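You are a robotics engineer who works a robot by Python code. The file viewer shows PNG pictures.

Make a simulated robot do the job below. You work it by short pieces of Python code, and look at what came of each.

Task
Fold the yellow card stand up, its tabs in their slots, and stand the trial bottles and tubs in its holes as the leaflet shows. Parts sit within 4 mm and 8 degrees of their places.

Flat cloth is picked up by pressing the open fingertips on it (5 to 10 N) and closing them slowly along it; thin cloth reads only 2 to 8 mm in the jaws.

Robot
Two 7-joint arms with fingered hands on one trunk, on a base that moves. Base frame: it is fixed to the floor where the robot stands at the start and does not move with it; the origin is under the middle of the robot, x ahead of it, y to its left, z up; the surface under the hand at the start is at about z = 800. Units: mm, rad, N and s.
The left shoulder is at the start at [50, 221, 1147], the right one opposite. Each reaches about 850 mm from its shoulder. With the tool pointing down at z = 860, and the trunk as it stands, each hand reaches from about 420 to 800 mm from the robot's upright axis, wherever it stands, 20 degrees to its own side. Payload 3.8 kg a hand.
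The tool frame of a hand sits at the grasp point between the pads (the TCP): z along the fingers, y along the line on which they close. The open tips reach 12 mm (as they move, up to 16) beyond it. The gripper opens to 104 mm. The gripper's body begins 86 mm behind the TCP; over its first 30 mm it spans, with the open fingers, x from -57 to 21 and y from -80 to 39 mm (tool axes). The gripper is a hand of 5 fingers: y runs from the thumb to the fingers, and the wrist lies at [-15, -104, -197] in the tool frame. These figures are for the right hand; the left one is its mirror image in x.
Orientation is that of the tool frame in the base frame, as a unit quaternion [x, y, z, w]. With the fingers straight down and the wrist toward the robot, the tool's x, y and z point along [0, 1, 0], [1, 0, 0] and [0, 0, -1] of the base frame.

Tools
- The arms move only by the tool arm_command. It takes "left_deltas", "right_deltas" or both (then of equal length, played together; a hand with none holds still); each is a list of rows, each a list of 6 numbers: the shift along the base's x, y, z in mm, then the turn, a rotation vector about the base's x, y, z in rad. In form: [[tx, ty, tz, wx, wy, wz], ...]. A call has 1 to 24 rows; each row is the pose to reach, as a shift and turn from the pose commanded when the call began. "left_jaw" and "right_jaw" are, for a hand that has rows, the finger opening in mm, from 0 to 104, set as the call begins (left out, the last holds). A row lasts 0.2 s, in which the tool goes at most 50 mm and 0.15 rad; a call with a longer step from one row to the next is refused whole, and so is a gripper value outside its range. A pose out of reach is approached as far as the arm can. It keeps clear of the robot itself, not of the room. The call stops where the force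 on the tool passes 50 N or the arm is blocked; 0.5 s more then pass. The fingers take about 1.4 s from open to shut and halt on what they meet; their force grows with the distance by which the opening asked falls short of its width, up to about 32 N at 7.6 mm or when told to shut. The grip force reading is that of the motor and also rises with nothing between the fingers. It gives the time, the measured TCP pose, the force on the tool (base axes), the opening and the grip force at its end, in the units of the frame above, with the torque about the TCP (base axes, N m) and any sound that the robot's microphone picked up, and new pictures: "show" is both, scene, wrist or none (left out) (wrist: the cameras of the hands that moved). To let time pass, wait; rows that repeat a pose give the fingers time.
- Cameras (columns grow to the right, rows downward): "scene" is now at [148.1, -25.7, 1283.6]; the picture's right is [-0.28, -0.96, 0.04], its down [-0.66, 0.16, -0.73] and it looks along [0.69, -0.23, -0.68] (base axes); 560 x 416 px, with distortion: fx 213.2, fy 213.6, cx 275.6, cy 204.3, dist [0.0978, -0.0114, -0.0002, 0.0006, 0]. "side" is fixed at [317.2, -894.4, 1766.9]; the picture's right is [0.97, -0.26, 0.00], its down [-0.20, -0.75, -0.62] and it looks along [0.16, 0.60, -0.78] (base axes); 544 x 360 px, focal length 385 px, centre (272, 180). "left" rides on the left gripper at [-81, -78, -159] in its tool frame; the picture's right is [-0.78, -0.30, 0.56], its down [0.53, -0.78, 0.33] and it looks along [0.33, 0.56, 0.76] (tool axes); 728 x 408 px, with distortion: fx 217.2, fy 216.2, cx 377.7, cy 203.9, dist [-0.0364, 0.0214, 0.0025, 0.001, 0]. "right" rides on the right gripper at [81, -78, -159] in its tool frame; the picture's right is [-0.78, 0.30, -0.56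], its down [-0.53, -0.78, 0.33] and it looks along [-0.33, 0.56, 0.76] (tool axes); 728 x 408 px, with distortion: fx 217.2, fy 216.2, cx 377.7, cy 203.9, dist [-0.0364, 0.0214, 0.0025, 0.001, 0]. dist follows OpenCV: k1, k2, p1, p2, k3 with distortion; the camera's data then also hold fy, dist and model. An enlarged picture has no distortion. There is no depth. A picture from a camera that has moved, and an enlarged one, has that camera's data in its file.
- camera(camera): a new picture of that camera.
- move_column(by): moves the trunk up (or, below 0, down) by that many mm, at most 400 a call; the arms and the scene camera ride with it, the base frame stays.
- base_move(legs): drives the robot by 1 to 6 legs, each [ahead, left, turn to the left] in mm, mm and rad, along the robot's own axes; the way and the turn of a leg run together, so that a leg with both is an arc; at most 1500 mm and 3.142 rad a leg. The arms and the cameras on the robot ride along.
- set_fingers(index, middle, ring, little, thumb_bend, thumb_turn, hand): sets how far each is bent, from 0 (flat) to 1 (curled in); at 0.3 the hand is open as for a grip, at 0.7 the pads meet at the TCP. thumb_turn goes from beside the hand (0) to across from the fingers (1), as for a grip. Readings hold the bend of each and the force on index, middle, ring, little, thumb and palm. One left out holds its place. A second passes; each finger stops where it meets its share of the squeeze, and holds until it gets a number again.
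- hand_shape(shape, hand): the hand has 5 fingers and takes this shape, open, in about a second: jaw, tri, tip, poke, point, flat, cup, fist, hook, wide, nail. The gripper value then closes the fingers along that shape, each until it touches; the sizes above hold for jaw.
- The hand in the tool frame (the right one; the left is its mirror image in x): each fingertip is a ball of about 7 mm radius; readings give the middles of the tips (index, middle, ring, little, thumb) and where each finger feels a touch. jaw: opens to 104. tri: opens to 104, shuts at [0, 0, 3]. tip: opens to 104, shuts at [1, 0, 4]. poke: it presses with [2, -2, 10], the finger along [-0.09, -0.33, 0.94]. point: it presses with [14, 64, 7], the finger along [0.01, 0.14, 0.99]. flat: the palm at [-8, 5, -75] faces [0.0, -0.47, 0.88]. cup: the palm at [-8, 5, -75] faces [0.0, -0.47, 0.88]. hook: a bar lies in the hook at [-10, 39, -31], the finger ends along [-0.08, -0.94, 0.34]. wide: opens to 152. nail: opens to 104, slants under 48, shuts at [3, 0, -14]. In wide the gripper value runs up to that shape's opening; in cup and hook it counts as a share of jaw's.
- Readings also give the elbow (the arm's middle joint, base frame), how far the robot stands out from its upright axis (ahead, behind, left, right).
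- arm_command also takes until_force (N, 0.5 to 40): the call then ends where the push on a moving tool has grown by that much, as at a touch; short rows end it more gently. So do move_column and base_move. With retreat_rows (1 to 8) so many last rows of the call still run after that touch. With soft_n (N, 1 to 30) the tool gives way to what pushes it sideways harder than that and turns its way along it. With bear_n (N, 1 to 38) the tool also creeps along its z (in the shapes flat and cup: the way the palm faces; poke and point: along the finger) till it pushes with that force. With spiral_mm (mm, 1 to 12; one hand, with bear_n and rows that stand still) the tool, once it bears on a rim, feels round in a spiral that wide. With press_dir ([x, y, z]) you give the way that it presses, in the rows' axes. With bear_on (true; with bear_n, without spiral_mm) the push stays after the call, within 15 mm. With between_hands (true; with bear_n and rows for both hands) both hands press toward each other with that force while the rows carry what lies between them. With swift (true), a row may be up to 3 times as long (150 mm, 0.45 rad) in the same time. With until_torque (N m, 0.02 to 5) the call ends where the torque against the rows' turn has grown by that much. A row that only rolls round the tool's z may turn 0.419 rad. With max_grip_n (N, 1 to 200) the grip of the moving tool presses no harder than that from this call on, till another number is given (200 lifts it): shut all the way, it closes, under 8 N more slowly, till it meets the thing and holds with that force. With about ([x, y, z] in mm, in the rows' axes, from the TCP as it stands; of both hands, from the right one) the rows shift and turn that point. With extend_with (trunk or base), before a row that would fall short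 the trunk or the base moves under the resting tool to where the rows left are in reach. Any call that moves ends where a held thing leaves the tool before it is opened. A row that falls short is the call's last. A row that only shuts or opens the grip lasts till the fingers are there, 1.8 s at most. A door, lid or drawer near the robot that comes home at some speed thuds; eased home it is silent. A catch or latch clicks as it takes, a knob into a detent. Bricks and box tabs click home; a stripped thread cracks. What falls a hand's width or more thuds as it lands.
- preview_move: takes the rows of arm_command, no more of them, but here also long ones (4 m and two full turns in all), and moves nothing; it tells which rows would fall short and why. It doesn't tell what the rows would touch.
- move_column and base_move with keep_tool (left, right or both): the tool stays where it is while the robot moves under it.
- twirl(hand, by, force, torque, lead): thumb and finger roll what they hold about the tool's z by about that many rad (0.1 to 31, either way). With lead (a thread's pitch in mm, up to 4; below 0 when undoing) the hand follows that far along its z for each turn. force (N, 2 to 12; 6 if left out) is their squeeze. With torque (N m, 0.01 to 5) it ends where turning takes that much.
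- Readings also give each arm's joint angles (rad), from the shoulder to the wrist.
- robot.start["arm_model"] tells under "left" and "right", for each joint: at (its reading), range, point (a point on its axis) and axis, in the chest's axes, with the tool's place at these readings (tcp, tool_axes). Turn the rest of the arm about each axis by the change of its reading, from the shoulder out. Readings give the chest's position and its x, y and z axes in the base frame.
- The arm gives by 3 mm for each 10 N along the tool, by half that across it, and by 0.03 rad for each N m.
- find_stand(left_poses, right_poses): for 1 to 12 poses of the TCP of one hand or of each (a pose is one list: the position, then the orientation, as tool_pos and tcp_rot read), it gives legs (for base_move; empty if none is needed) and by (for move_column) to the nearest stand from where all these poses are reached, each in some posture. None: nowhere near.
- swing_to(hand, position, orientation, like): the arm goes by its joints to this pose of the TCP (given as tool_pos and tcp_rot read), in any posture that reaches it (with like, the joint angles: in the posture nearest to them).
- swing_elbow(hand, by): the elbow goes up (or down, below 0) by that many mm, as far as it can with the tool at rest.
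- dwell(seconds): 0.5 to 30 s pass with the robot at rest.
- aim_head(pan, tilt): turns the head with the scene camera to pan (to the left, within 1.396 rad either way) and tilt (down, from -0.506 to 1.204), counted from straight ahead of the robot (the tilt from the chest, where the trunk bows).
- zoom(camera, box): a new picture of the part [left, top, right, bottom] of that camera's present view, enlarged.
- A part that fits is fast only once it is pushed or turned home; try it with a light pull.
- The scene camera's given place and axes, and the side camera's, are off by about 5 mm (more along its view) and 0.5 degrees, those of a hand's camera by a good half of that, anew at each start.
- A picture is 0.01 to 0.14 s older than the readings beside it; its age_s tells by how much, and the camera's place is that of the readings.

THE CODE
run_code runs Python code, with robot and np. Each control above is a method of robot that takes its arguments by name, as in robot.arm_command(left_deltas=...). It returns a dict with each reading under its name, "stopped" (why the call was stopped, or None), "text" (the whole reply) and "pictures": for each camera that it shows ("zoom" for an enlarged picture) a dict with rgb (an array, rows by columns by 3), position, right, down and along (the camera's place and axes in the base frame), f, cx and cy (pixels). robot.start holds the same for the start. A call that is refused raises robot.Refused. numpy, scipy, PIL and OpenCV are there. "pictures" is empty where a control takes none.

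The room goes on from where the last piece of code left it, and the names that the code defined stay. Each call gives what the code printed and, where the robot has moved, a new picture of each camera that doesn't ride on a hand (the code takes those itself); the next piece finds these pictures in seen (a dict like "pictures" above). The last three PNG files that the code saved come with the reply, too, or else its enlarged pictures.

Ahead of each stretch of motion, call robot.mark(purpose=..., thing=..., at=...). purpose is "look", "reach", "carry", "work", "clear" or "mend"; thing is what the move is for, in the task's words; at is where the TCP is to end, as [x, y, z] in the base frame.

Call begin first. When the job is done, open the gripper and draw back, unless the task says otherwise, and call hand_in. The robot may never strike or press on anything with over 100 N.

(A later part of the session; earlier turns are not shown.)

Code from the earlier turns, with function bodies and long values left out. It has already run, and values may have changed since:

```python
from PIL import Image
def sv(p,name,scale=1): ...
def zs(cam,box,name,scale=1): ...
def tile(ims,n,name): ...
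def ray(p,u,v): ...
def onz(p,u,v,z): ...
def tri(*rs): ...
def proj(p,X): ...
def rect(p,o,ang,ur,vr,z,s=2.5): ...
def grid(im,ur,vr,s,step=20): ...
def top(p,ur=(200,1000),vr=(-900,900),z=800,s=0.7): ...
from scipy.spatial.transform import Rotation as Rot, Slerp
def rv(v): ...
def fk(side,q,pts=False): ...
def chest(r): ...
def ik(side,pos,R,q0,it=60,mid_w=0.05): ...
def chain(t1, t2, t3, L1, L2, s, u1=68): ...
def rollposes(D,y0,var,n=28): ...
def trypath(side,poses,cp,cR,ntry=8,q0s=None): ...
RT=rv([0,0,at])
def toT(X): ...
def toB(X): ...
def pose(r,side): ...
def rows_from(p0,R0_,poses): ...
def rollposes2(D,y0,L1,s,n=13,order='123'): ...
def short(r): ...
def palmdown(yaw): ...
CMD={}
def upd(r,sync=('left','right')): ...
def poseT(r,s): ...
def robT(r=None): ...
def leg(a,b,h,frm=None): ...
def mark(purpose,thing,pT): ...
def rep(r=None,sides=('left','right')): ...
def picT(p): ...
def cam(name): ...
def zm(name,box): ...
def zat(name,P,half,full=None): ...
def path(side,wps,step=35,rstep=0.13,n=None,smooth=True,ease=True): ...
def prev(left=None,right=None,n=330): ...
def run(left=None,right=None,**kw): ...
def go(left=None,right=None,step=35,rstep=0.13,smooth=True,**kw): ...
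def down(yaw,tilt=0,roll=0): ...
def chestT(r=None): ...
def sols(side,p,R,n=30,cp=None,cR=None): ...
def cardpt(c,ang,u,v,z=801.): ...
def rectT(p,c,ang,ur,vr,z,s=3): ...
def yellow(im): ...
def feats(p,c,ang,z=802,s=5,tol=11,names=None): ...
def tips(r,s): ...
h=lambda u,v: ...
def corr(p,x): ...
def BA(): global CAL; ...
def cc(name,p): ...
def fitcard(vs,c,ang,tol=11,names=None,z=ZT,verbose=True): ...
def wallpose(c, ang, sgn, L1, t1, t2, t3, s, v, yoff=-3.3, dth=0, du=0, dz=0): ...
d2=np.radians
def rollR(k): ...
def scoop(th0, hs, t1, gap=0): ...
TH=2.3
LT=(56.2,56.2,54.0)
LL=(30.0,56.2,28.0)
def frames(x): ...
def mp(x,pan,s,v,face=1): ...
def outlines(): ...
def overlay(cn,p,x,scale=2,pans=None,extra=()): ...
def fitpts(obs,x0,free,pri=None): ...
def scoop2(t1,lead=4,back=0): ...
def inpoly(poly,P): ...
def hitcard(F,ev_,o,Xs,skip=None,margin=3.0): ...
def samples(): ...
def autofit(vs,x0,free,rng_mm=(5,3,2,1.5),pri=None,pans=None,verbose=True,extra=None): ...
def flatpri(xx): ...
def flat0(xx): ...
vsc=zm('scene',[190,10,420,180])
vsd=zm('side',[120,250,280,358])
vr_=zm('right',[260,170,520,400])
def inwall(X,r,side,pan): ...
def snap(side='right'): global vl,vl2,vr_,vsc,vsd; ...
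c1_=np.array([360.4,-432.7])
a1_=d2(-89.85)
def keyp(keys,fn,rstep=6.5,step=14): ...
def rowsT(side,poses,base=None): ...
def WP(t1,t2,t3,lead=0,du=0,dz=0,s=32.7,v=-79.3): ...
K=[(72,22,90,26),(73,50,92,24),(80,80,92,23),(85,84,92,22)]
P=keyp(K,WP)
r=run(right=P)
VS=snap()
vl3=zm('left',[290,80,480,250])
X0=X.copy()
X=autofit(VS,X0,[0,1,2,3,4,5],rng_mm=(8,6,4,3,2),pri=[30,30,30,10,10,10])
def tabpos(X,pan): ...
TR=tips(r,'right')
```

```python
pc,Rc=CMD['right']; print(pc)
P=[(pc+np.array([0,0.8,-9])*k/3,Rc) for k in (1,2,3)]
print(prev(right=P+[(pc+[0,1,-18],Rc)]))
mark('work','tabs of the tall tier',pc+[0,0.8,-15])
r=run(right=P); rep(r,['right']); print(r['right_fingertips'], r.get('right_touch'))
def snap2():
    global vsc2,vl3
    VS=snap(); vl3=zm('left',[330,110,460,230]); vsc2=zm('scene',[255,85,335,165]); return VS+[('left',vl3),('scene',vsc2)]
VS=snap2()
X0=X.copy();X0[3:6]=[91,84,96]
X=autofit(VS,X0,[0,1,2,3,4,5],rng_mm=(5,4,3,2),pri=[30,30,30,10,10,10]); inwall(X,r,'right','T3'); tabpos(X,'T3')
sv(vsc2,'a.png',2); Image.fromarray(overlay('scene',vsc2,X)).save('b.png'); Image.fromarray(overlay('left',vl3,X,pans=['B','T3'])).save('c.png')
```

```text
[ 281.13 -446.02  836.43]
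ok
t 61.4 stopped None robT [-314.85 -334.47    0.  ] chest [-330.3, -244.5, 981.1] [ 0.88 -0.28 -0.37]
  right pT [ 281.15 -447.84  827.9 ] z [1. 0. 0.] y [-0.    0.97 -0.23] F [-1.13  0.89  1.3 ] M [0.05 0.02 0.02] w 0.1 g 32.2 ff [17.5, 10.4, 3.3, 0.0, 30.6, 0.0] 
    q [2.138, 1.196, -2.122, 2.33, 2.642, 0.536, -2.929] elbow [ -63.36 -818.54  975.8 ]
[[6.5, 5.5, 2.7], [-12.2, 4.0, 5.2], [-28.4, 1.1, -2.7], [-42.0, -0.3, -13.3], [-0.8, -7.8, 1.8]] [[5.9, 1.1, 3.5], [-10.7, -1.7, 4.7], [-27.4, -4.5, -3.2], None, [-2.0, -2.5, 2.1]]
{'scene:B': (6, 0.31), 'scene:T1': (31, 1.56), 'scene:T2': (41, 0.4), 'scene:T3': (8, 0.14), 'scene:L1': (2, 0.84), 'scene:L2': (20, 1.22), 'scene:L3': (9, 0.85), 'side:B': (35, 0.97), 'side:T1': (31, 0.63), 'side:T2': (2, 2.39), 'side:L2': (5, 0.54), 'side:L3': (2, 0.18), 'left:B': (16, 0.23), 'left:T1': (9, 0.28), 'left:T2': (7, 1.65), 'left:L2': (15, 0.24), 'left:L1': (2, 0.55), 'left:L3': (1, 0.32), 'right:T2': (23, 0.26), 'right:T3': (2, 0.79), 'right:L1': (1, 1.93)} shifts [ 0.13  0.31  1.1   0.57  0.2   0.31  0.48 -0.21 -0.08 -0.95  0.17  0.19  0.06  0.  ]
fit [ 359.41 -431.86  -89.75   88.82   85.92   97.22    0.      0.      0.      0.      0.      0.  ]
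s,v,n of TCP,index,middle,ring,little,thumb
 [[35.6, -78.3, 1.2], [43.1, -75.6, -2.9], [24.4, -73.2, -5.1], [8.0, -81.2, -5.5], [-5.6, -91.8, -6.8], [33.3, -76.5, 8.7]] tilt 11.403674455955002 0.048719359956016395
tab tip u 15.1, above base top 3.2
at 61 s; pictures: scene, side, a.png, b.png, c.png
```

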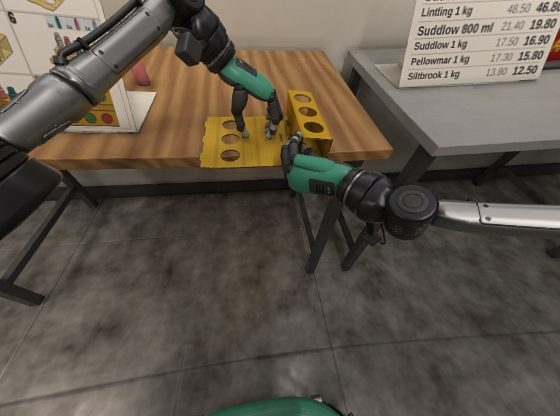

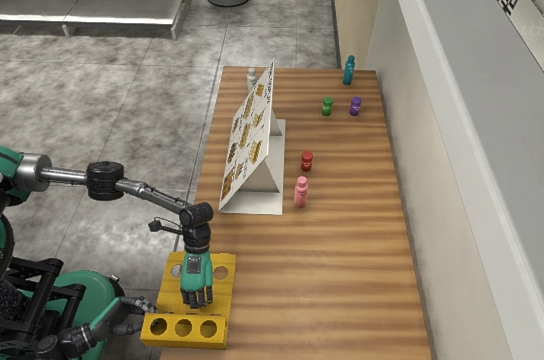

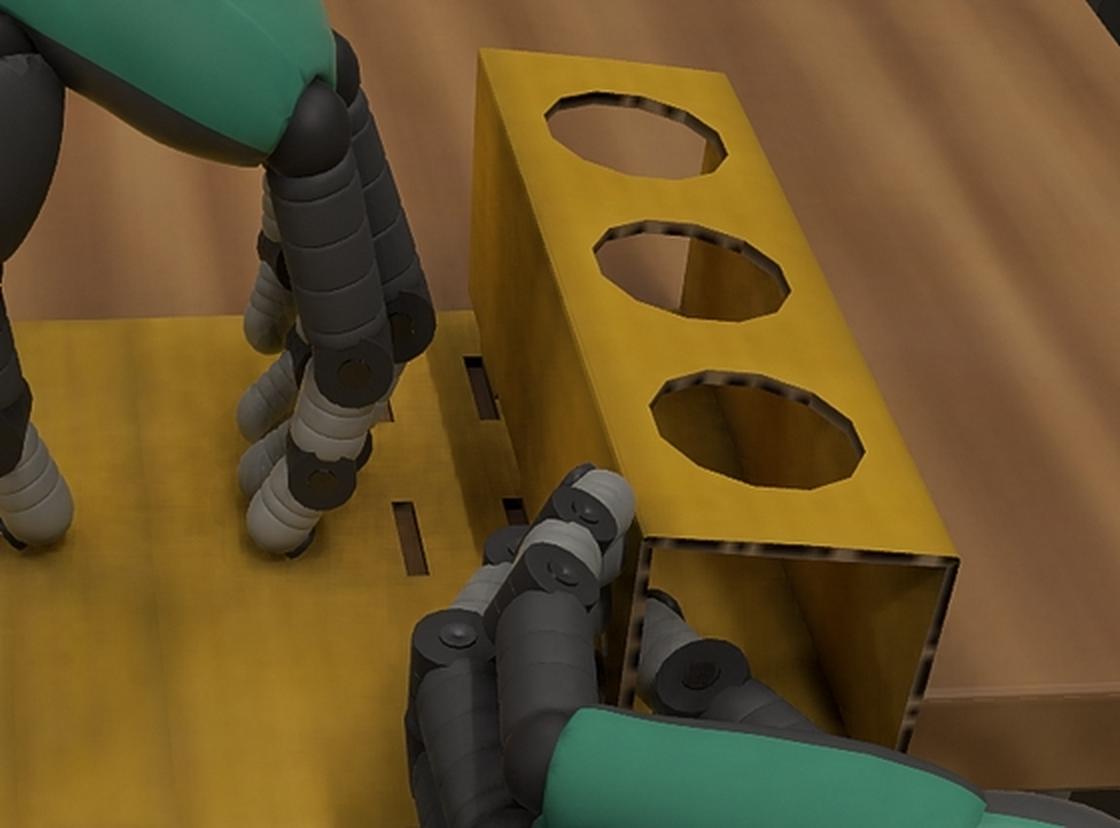

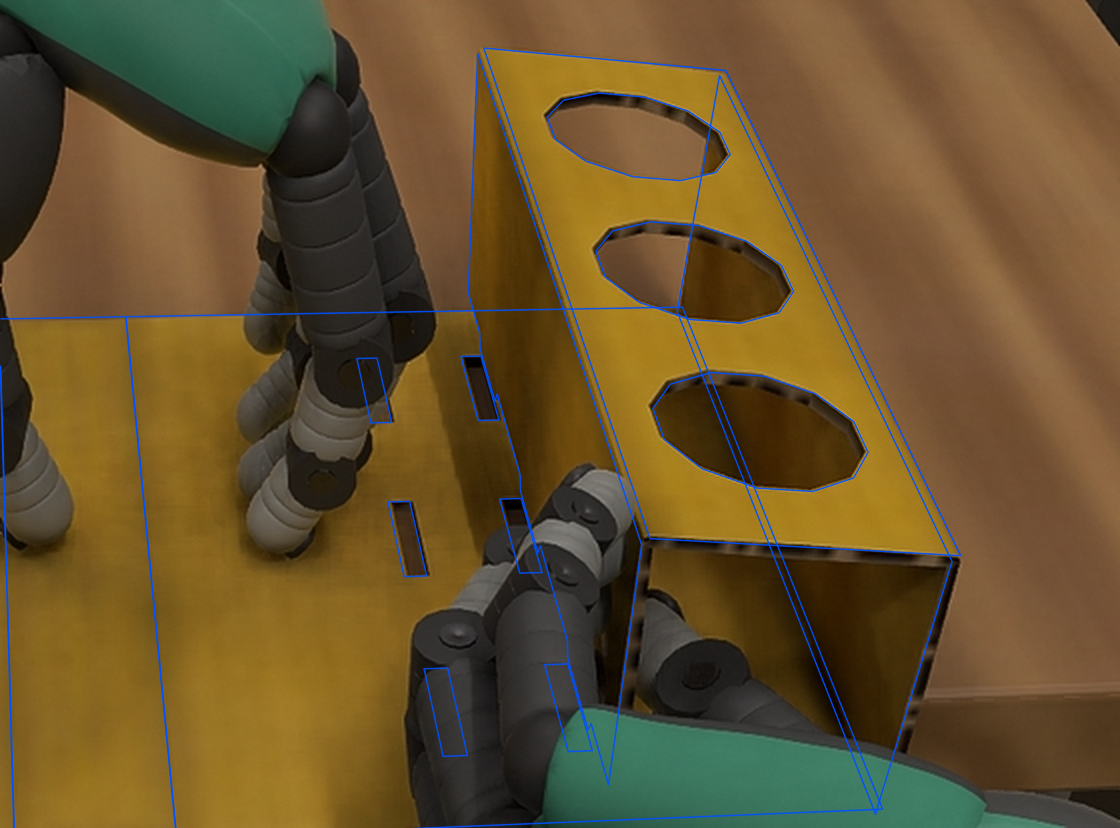

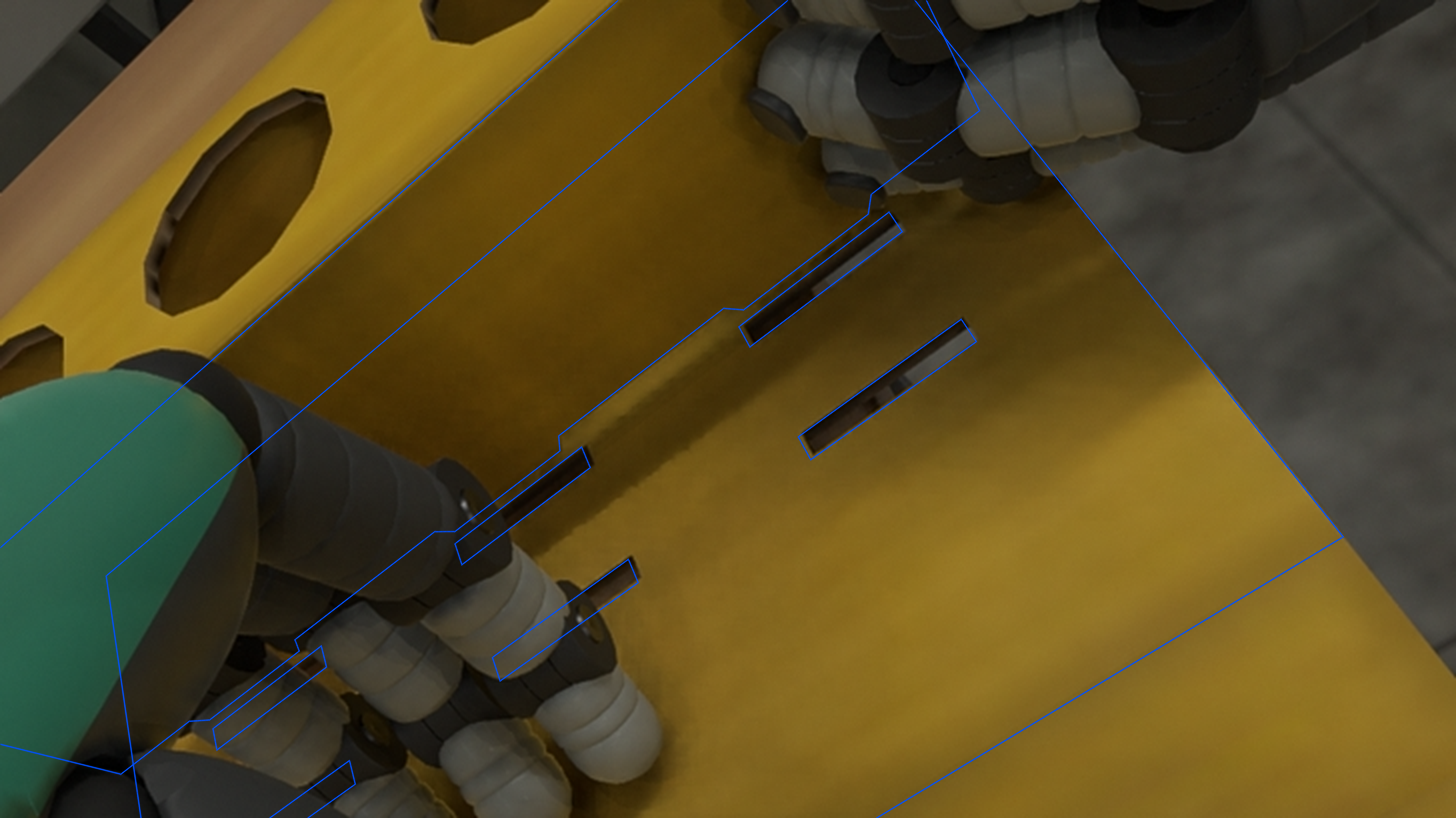

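```python
pc,Rc=CMD['right']
P=[(pc+np.array([0,2.7,-1]),Rc)]+[(pc+np.array([0,2.7,-1-1.5*k]),Rc) for k in range(1,8)]
mark('work','tabs of the tall tier',pc+[0,2.7,-8])
r=run(right=P,until_force=9); rep(r); print(r['right_fingertips'], r.get('right_touch')); print([l for l in r['text'].split('\n') if not l.startswith(('left','right'))])
VS=snap2()
X0=X.copy();X0[3:6]=[90,90,90]
X=autofit(VS,X0,[0,1,2,3,4,5],rng_mm=(5,4,3,2),pri=[30,30,30,10,10,10]); inwall(X,r,'right','T3'); tabpos(X,'T3')
sv(vsc2,'a.png',2); sv(vl3,'b.png',2); sv(vr_,'c.png',2)
```

```text
off right [0.63 0.24 4.97] 0.0127033769485755
t 63.5 stopped None robT [-314.76 -334.43    0.  ] chest [-330.6, -244.4, 981.3] [ 0.88 -0.28 -0.37]
  left pT [ 361.93 -366.7   813.6 ] z [ 0. -0. -1.] y [-0. -1.  0.] F [ 2.28 -0.21 19.1 ] M [0.28 0.04 0.04] w 36.8 g 0.0 ff [4.5, 0.6, 0.0, 0.0, 13.9, 0.0] 
    q [1.808, 0.066, -0.981, 0.737, 1.574, -1.473, -0.979] elbow [  93.35 -117.08  940.3 ]
  right pT [ 281.76 -442.28  820.9 ] z [1.   0.   0.01] y [-0.    0.97 -0.23] F [0.61 0.72 7.9 ] M [-0.09  0.03  0.03] w 0.1 g 32.5 ff [15.7, 9.7, 5.1, 0.0, 30.5, 0.0] 
    q [2.105, 1.171, -2.117, 2.318, 2.608, 0.562, -2.911] elbow [ -58.01 -813.65  972.2 ]
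   heard click, click, click
[[4.9, 4.7, 3.1], [-12.2, 4.0, 5.2], [-26.7, 0.6, -3.1], [-42.0, -0.3, -13.3], [-2.5, -6.8, 2.3]] [[4.9, 1.3, 3.5], [-11.4, -0.9, 5.5], [-25.9, -3.4, -2.9], None, [-2.7, -2.9, 1.3]]
['time_s: 63.5', 'trunk travel left (down, up): [-75.0, 381.0]', 'robot x, y, heading: [-402.7, -220.8, -0.312]', 'stands out: [742.0, 377.0, 351.0, 552.0]', 'chest position: [-330.6, -244.4, 981.3]', 'chest axes: [[0.8847, -0.2828, -0.3707], [0.3044, 0.9525, -0.0001], [0.3531, -0.1127, 0.9288]]', 'head pan, tilt: [-0.122, 0.497]', 'heard: click, click, click']
{'scene:B': (5, 0.19), 'scene:T1': (11, 0.29), 'scene:T2': (43, 0.2), 'scene:T3': (6, 0.28), 'scene:L2': (16, 1.22), 'scene:L3': (7, 0.76), 'side:B': (27, 1.07), 'side:T1': (31, 0.54), 'side:T2': (5, 1.12), 'side:T3': (2, 0.29), 'side:L2': (7, 0.57), 'side:L3': (1, 0.31), 'left:B': (6, 0.29), 'left:T1': (10, 1.05), 'left:T2': (10, 0.9), 'left:L2': (20, 0.87), 'left:L1': (2, 0.07), 'left:L3': (1, 0.5), 'right:B': (8, 0.51), 'right:T1': (8, 1.46), 'right:T2': (32, 0.45), 'right:L1': (2, 0.21), 'right:L2': (2, 0.51), 'scene:L1': (2, 0.48)} shifts [-0.23  0.93  0.33  0.32  0.05  0.21  0.12 -0.55 -1.35  0.37  0.06  0.32 -0.2   0.81]
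fit [ 359.68 -431.87  -89.91   94.37   86.15   93.07    0.      0.      0.      0.      0.      0.  ]
s,v,n of TCP,index,middle,ring,little,thumb
 [[36.8, -77.9, 0.5], [42.4, -74.8, -3.3], [25.4, -72.9, -5.6], [10.7, -81.3, -4.7], [-4.5, -91.7, -6.4], [33.2, -75.7, 6.7]] tilt 9.794095334673964 0.012250518374054794
tab tip u 11.1, above base top -2.5
at 64 s; pictures: scene, side, a.png, b.png, c.png
```

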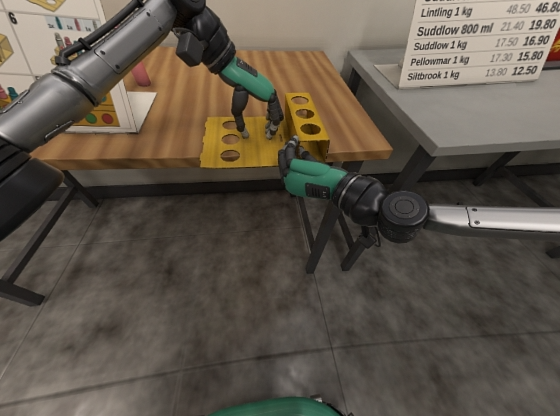

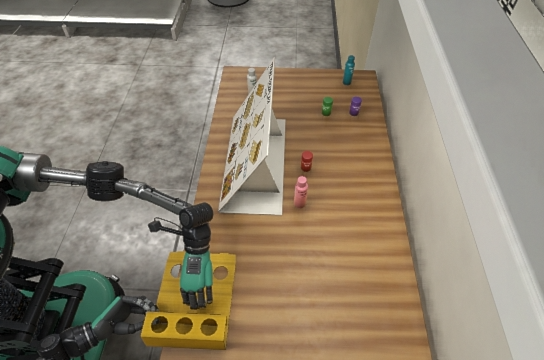

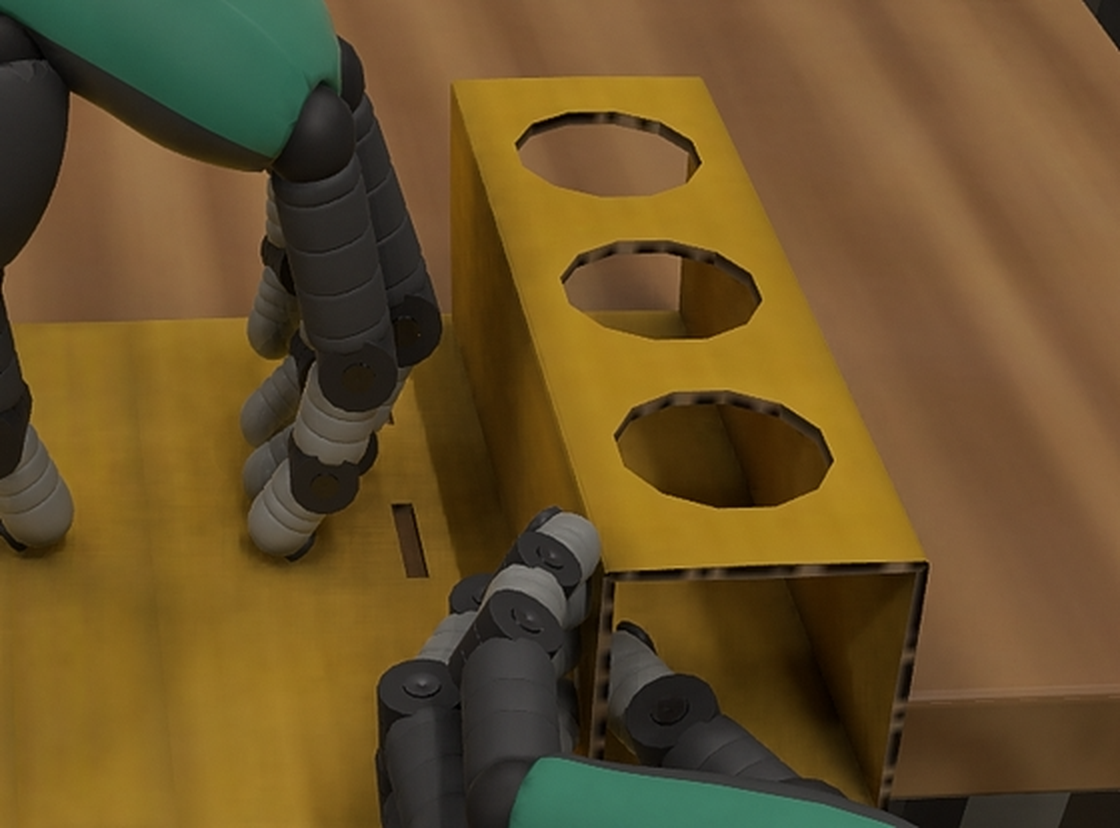

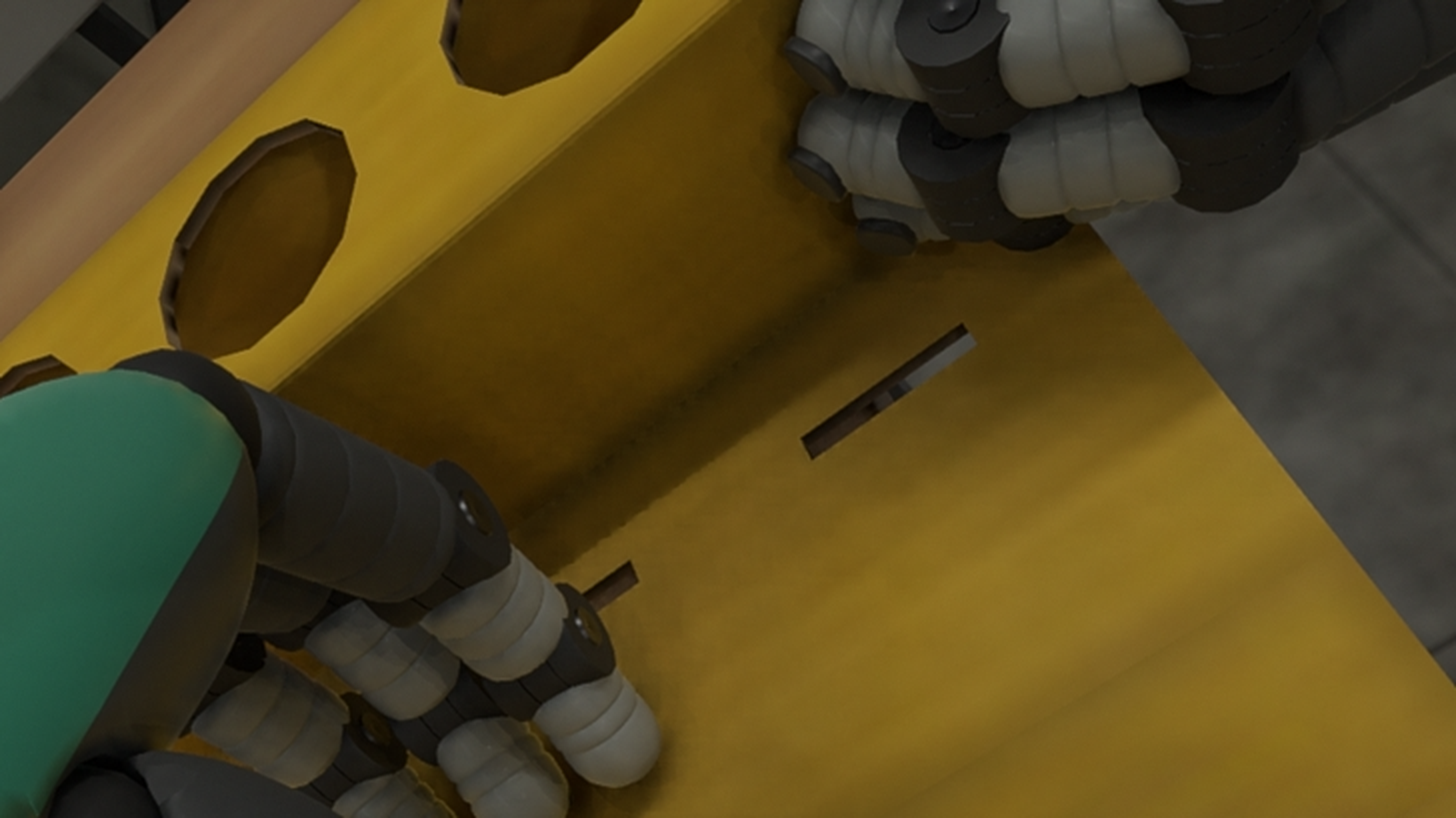

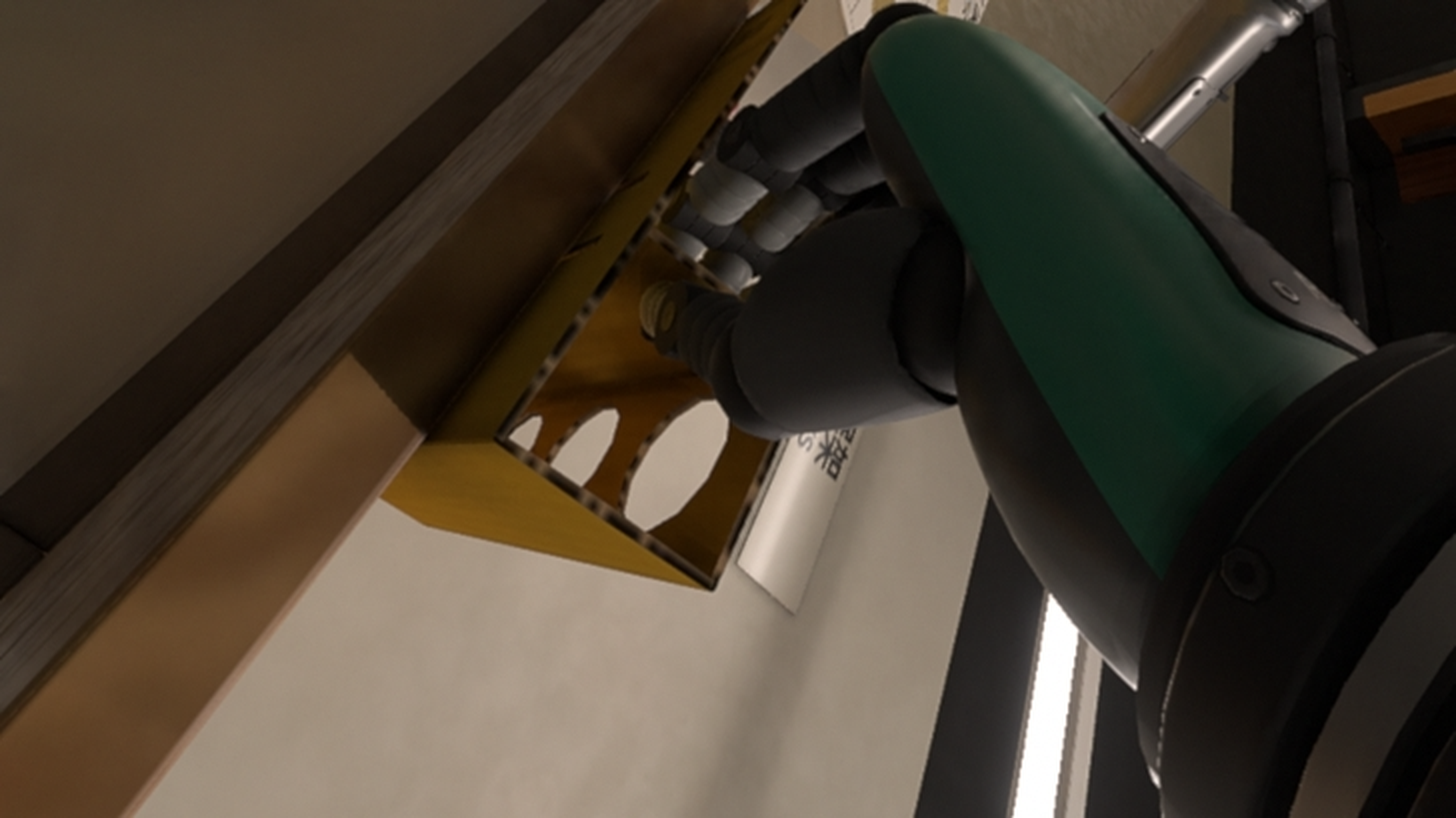

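```python
pc,Rc=CMD['right']
mark('work','tabs of the tall tier',pc+[0,-1,8])
r=run(right=[(pc+[0,-0.5,4],Rc),(pc+[0,-1,8],Rc),(pc+[0,-1,8],Rc),(pc+[0,-1,8],Rc)]); rep(r); print(r.get('right_mean force'))
VS=snap2()
X=autofit(VS,X,[0,1,2,3,4,5],rng_mm=(4,3,2),pri=[30,30,30,10,10,10]); tabpos(X,'T3')
sv(vl3,'b.png',1.5)
```

```text
t 65.6 stopped None robT [-314.76 -334.43    0.  ] chest [-330.1, -244.7, 981.2] [ 0.88 -0.28 -0.37]
  left pT [ 362.03 -366.67  814.  ] z [ 0.   -0.01 -1.  ] y [-0.   -1.    0.01] F [ 1.04 -0.61 20.7 ] M [ 0.26  0.12 -0.03] w 34.6 g 0.0 ff [6.3, 0.0, 0.2, 0.0, 13.7, 0.1] 
    q [1.808, 0.07, -0.977, 0.74, 1.576, -1.473, -0.977] elbow [  92.45 -114.96  939.6 ]
  right pT [ 280.63 -445.27  826.  ] z [1. 0. 0.] y [-0.    0.97 -0.23] F [0.54 0.28 1.4 ] M [0.03 0.04 0.03] w 0.1 g 31.8 ff [17.3, 9.3, 3.7, 0.0, 30.3, 0.0] 
    q [2.128, 1.183, -2.121, 2.328, 2.639, 0.548, -2.925] elbow [ -61.39 -817.8   973.5 ]
[0.39, 0.39, 0.63]
{'scene:B': (8, 0.24), 'scene:T1': (32, 1.54), 'scene:T2': (42, 0.29), 'scene:T3': (7, 0.26), 'scene:L1': (1, 0.75), 'scene:L2': (18, 1.61), 'scene:L3': (8, 0.99), 'side:B': (40, 1.22), 'side:T1': (31, 0.55), 'side:T2': (11, 1.64), 'side:T3': (4, 0.49), 'side:L2': (8, 0.52), 'side:L3': (2, 0.23), 'left:B': (10, 0.07), 'left:T1': (10, 0.92), 'left:T2': (10, 1.06), 'left:T3': (2, 0.48), 'left:L1': (1, 0.61), 'left:L2': (12, 0.6), 'right:B': (1, 0.43), 'right:T1': (2, 0.11), 'right:T2': (27, 0.11), 'right:T3': (1, 0.78), 'right:L2': (1, 0.69)} shifts [-0.11  0.41  0.33  0.07 -0.24 -0.01  0.2  -0.79 -1.01 -0.83 -0.09 -0.14 -0.11  0.4 ]
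fit [ 359.58 -432.    -89.81   90.38   86.36   93.59    0.      0.      0.      0.      0.      0.  ]
tab tip u 11.8, above base top 1.3
at 66 s; pictures: scene, side, b.png
```

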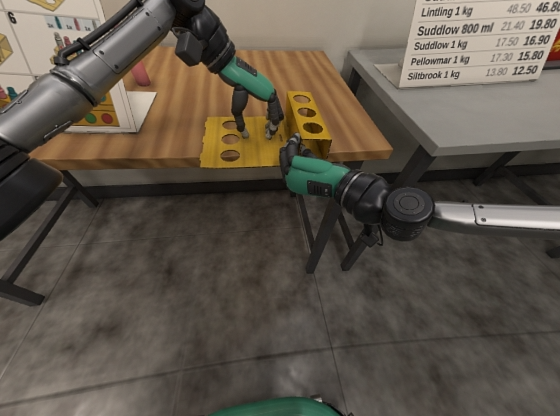

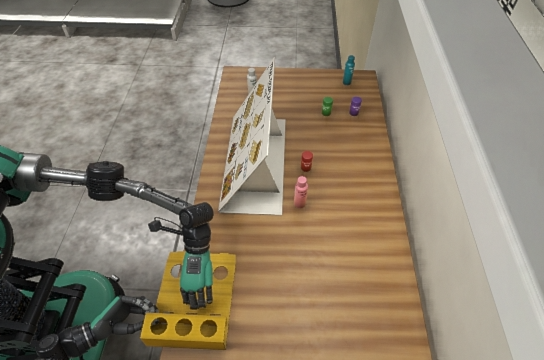

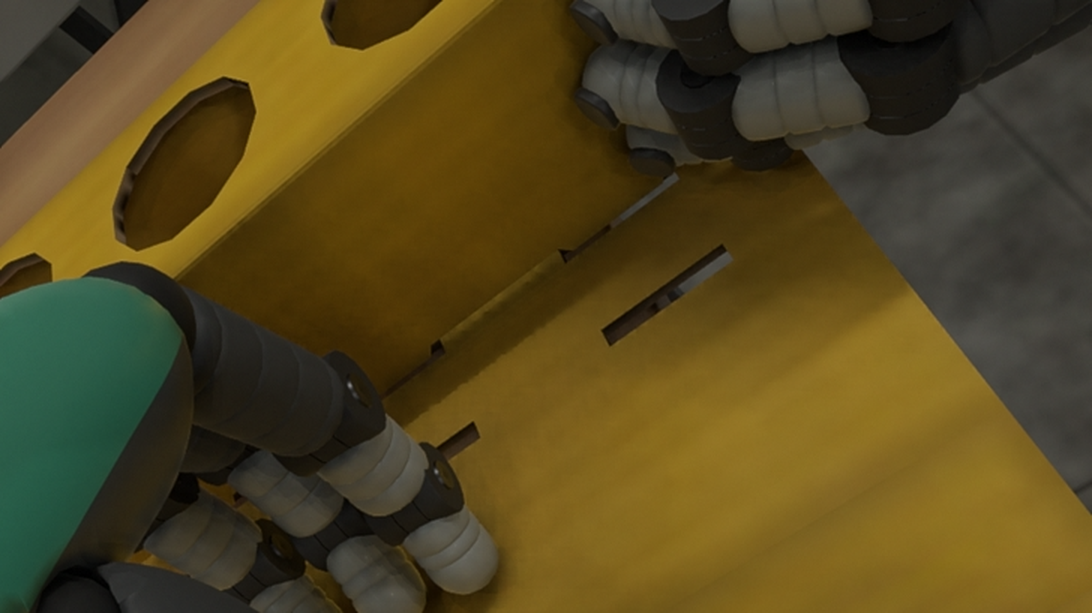

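```python
pc,Rc=CMD['right']; print(pc)
P=[(pc+np.array([0,-0.5,-1.5*k]),Rc) for k in range(1,10)]
mark('mend','tabs of the tall tier',pc+[0,-0.5,-6])
r=run(right=P,until_force=15); rep(r); print(r['right_fingertips'], r.get('right_touch'))
VS=snap2()
X=autofit(VS,X,[0,1,2,3,4,5],rng_mm=(5,4,3,2),pri=[30,30,30,10,10,10]); inwall(X,r,'right','T3'); tabpos(X,'T3')
sv(vsc2,'a.png',2); sv(vl3,'b.png',2); sv(zat('right',cardpt(c1_,a1_,10,-70,803),30),'c.png',2)
```

```text
[ 281.13 -443.52  823.93]
STOPPED stopped in row 9 (right hand): the force on the tool changed by as much as was asked; the commanded pose now lies on the row's line, as far along as the tool got
t 68.2 stopped stopped in row 9 (right hand): the force on the tool changed by as much as was asked; the commanded pose now lies on the row's line, as far along as the tool got robT [-314.85 -334.47    0.  ] chest [-330.4, -244.3, 981.0] [ 0.88 -0.28 -0.37]
  left pT [ 362.16 -366.42  813.6 ] z [ 0.   -0.01 -1.  ] y [-0.   -1.    0.01] F [ 0.15 -0.79 20.2 ] M [ 0.29  0.03 -0.11] w 37.1 g 0.1 ff [2.2, 3.0, 0.0, 0.0, 15.8, 0.0] 
    q [1.806, 0.07, -0.976, 0.738, 1.576, -1.471, -0.981] elbow [  95.09 -116.31  939.9 ]
  right pT [ 280.78 -442.49  820.1 ] z [1.   0.01 0.01] y [-0.01  0.97 -0.23] F [-0.88  1.08  3.7 ] M [-0.05  0.07  0.04] w 0.1 g 31.9 ff [15.9, 9.1, 4.7, 0.0, 28.1, 0.0] 
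    q [2.098, 1.183, -2.114, 2.318, 2.59, 0.548, -2.904] elbow [ -61.21 -814.48  969.6 ]
   heard click, click, click
[[6.4, 5.4, 2.8], [-12.2, 3.1, 3.8], [-27.4, -0.2, -3.4], [-42.0, -0.3, -13.3], [-1.9, -7.4, 2.7]] [[5.2, 1.2, 3.7], [-11.6, -1.8, 4.2], [-26.3, -5.4, -3.2], None, [-3.0, -3.2, 2.2]]
{'scene:B': (9, 0.2), 'scene:T1': (33, 1.26), 'scene:T2': (43, 0.48), 'scene:T3': (6, 0.26), 'scene:L1': (1, 0.72), 'scene:L2': (15, 1.03), 'scene:L3': (8, 0.81), 'side:B': (25, 1.18), 'side:T1': (31, 0.42), 'side:T2': (6, 1.22), 'side:L2': (7, 0.68), 'side:L3': (1, 0.23), 'left:B': (7, 0.04), 'left:T1': (10, 0.75), 'left:T2': (10, 1.12), 'left:L2': (17, 0.66), 'left:L1': (1, 0.13), 'left:L3': (1, 0.67), 'right:T1': (15, 1.45), 'right:T2': (24, 0.45), 'right:L1': (1, 0.8), 'right:L2': (2, 0.5)} shifts [-0.14  0.26  0.49  0.61  0.07  0.19  0.03 -0.54 -1.25 -0.4   0.05  0.16 -0.04  0.11]
fit [ 359.24 -431.48  -89.85   90.56   90.71   90.53    0.      0.      0.      0.      0.      0.  ]
s,v,n of TCP,index,middle,ring,little,thumb
 [[36.9, -78.5, -1.6], [44.2, -75.6, -5.7], [25.5, -74.9, -7.1], [10.1, -82.3, -6.9], [-4.1, -92.4, -9.7], [33.5, -75.8, 5.2]] tilt 11.559620065563582 -0.22468840204428575
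tab tip u 13.1, above base top -3.2
at 68 s; pictures: scene, side, a.png, b.png, c.png
```

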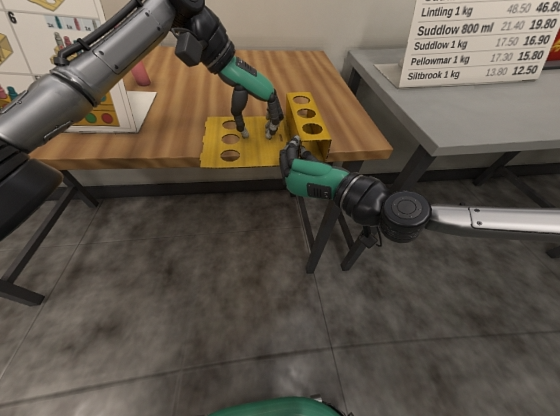

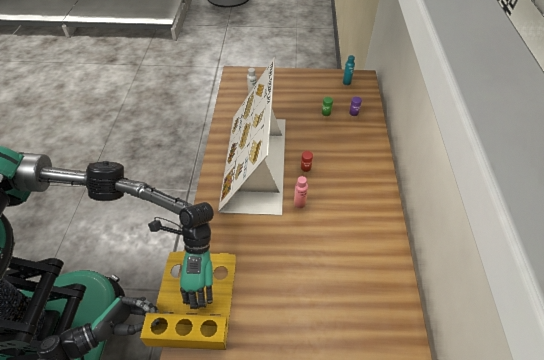

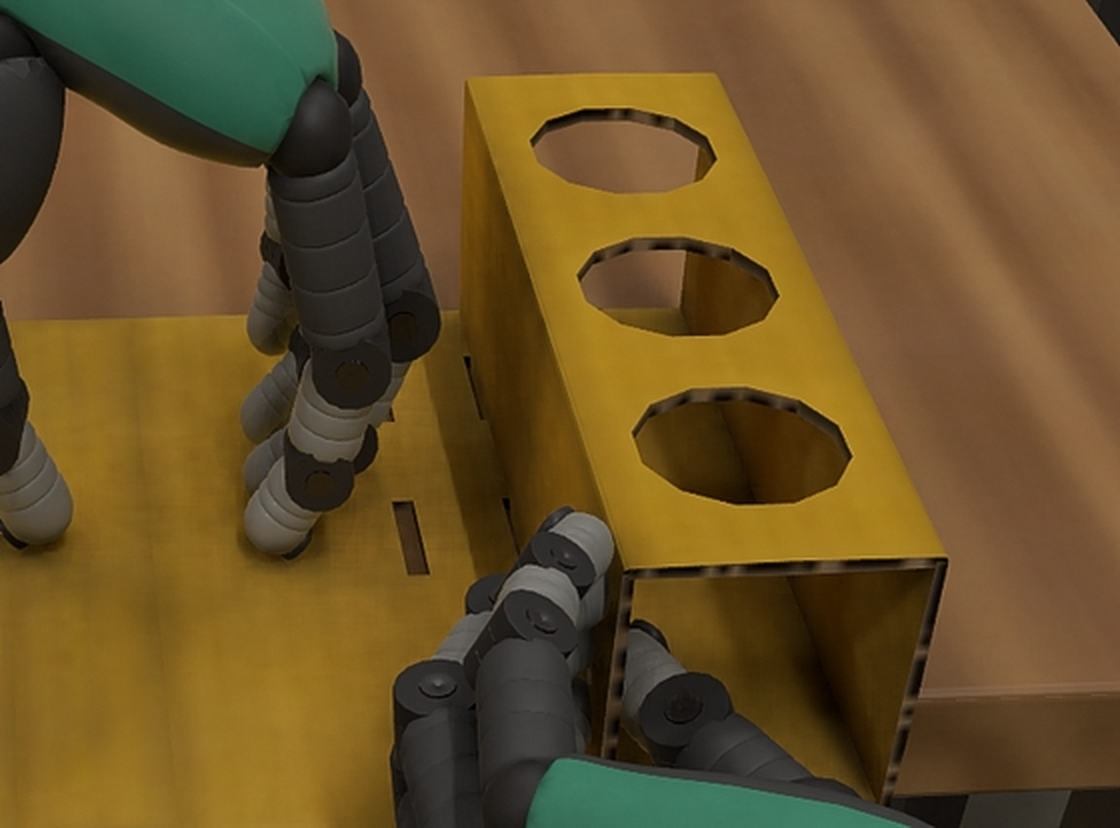

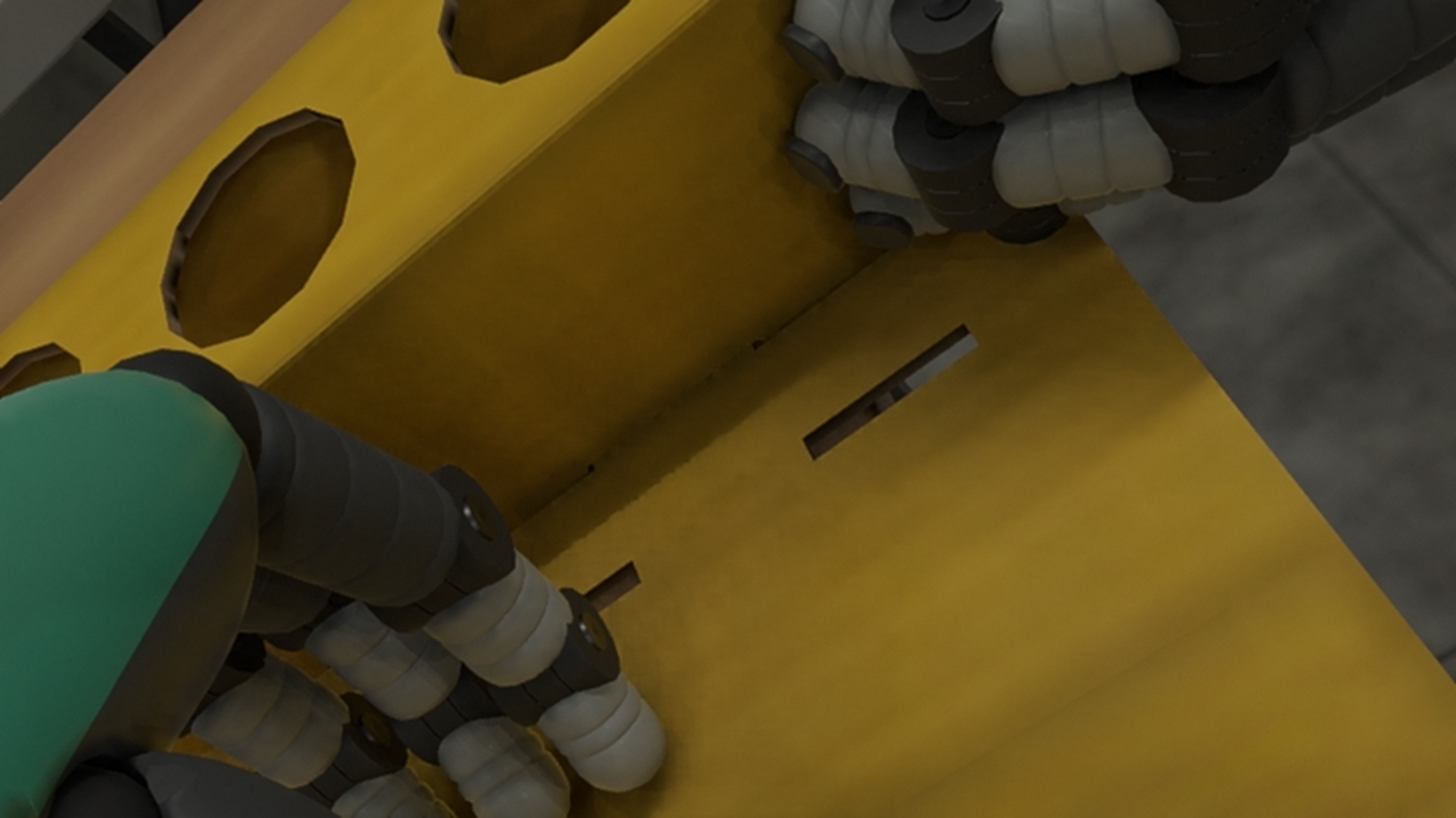

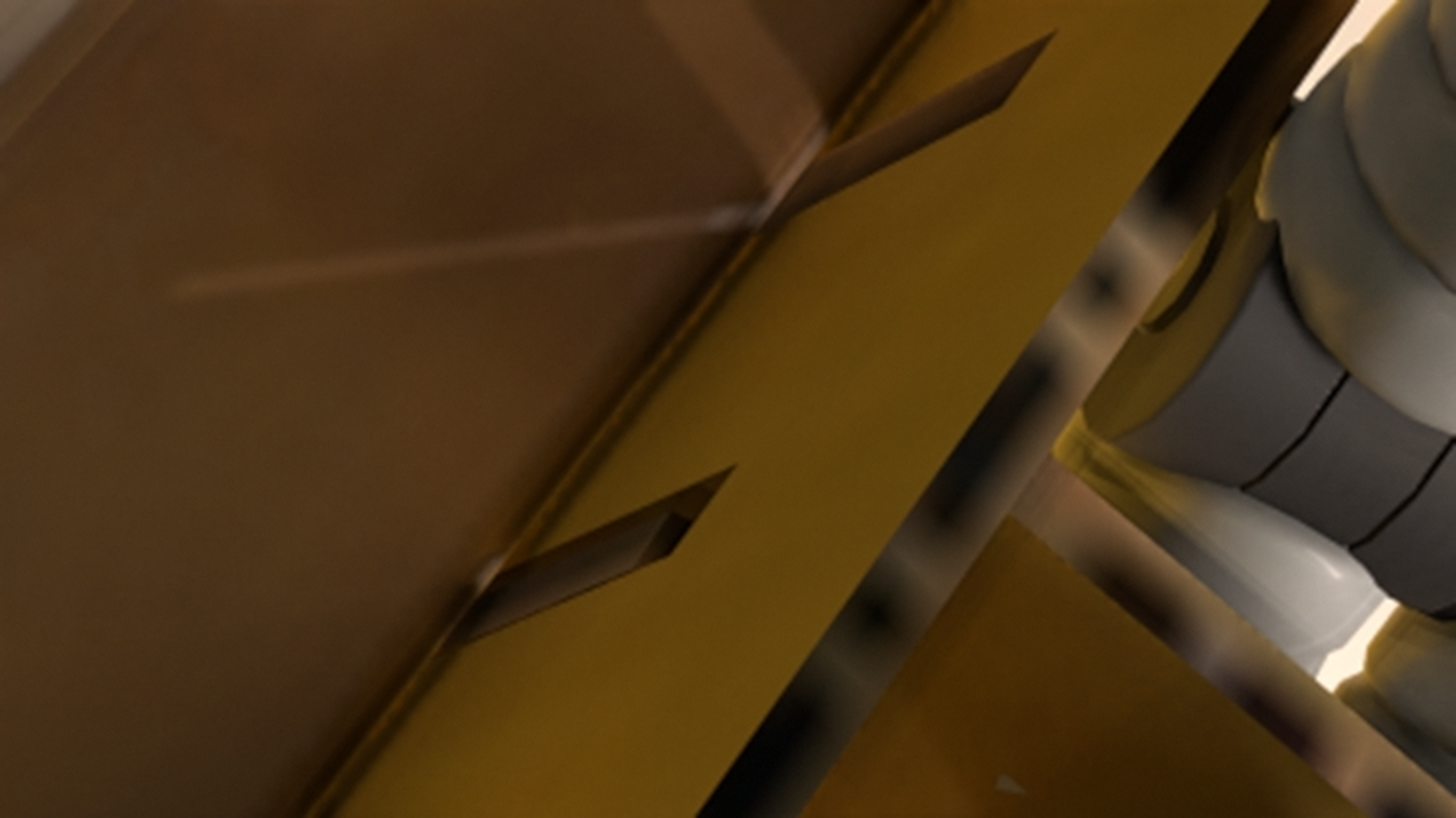

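```python
mark('clear','inner wall of the tall tier',CMD['right'][0])
r=run(right=[CMD['right']]*2,right_jaw=22); rep(r); print(r['right_fingertips'], r.get('right_touch'))
VS=snap2()
X=autofit(VS,X,[0,1,2,3,4,5],rng_mm=(7,5,3,2),pri=[30,30,30,10,10,10]); inwall(X,r,'right','T3'); tabpos(X,'T3')
sv(vsc2,'a.png',2); sv(vl3,'b.png',2); sv(zat('right',cardpt(c1_,a1_,10,-70,803),30),'c.png',1.2)
```

```text
off right [-0.85 -3.85  3.1 ] 0.0059984181545016885
t 70.6 stopped None robT [-314.79 -334.34    0.  ] chest [-331.2, -244.6, 981.6] [ 0.88 -0.28 -0.37]
  left pT [ 361.49 -366.64  813.5 ] z [ 0. -0. -1.] y [-0. -1.  0.] F [ 0.6   0.09 20.4 ] M [ 0.29  0.09 -0.04] w 37.8 g 0.1 ff [4.5, 1.2, 0.1, 0.0, 14.3, 0.0] 
    q [1.808, 0.068, -0.981, 0.738, 1.573, -1.473, -0.979] elbow [  91.7  -114.26  940.1 ]
  right pT [ 279.93 -446.34  823.2 ] z [1.   0.01 0.01] y [-0.    0.97 -0.23] F [-1.48 -3.53  7.9 ] M [0.11 0.13 0.11] w 23.9 g 0.0 ff [8.2, 0.0, 0.0, 0.1, 0.1, 0.0] 
    q [2.105, 1.189, -2.11, 2.32, 2.597, 0.545, -2.904] elbow [ -64.45 -817.11  970.2 ]
[[6.3, 24.2, 5.4], [-10.9, 17.8, 4.4], [-28.2, 18.4, -0.2], [-41.6, 19.8, -12.2], [0.3, -19.3, 2.4]] [[14.1, 33.8, -14.9], None, None, None, None]
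{'scene:B': (7, 0.27), 'scene:T1': (31, 1.37), 'scene:T2': (42, 0.43), 'scene:T3': (6, 0.24), 'scene:L2': (15, 0.8), 'scene:L3': (6, 0.59), 'side:B': (35, 0.99), 'side:T1': (29, 0.62), 'side:T2': (2, 2.36), 'side:L2': (4, 0.64), 'side:L3': (2, 0.22), 'left:B': (7, 0.11), 'left:T1': (10, 1.12), 'left:T2': (10, 0.8), 'left:T3': (1, 0.39), 'left:L1': (3, 0.14), 'left:L2': (16, 0.6), 'left:L3': (1, 0.76), 'right:T1': (2, 0.69), 'right:T2': (24, 0.21), 'right:T3': (2, 1.38), 'right:L1': (1, 0.44), 'scene:L1': (1, 0.66)} shifts [-0.22  0.34  1.51  0.65 -0.03 -0.39 -0.14 -1.37 -1.13 -0.45 -0.12 -0.36 -0.21 -0.  ]
fit [ 358.46 -431.6   -89.91   90.07   90.47   90.93    0.      0.      0.      0.      0.      0.  ]
s,v,n of TCP,index,middle,ring,little,thumb
 [[34.6, -78.6, 2.0], [45.6, -73.1, -20.4], [27.5, -74.3, -17.6], [10.7, -79.1, -21.7], [-2.0, -91.3, -25.7], [31.0, -76.1, 21.0]] tilt 11.646262374762653 -0.05225953942326779
tab tip u 13.2, above base top -2.5
at 71 s; pictures: scene, side, a.png, b.png, c.png
```

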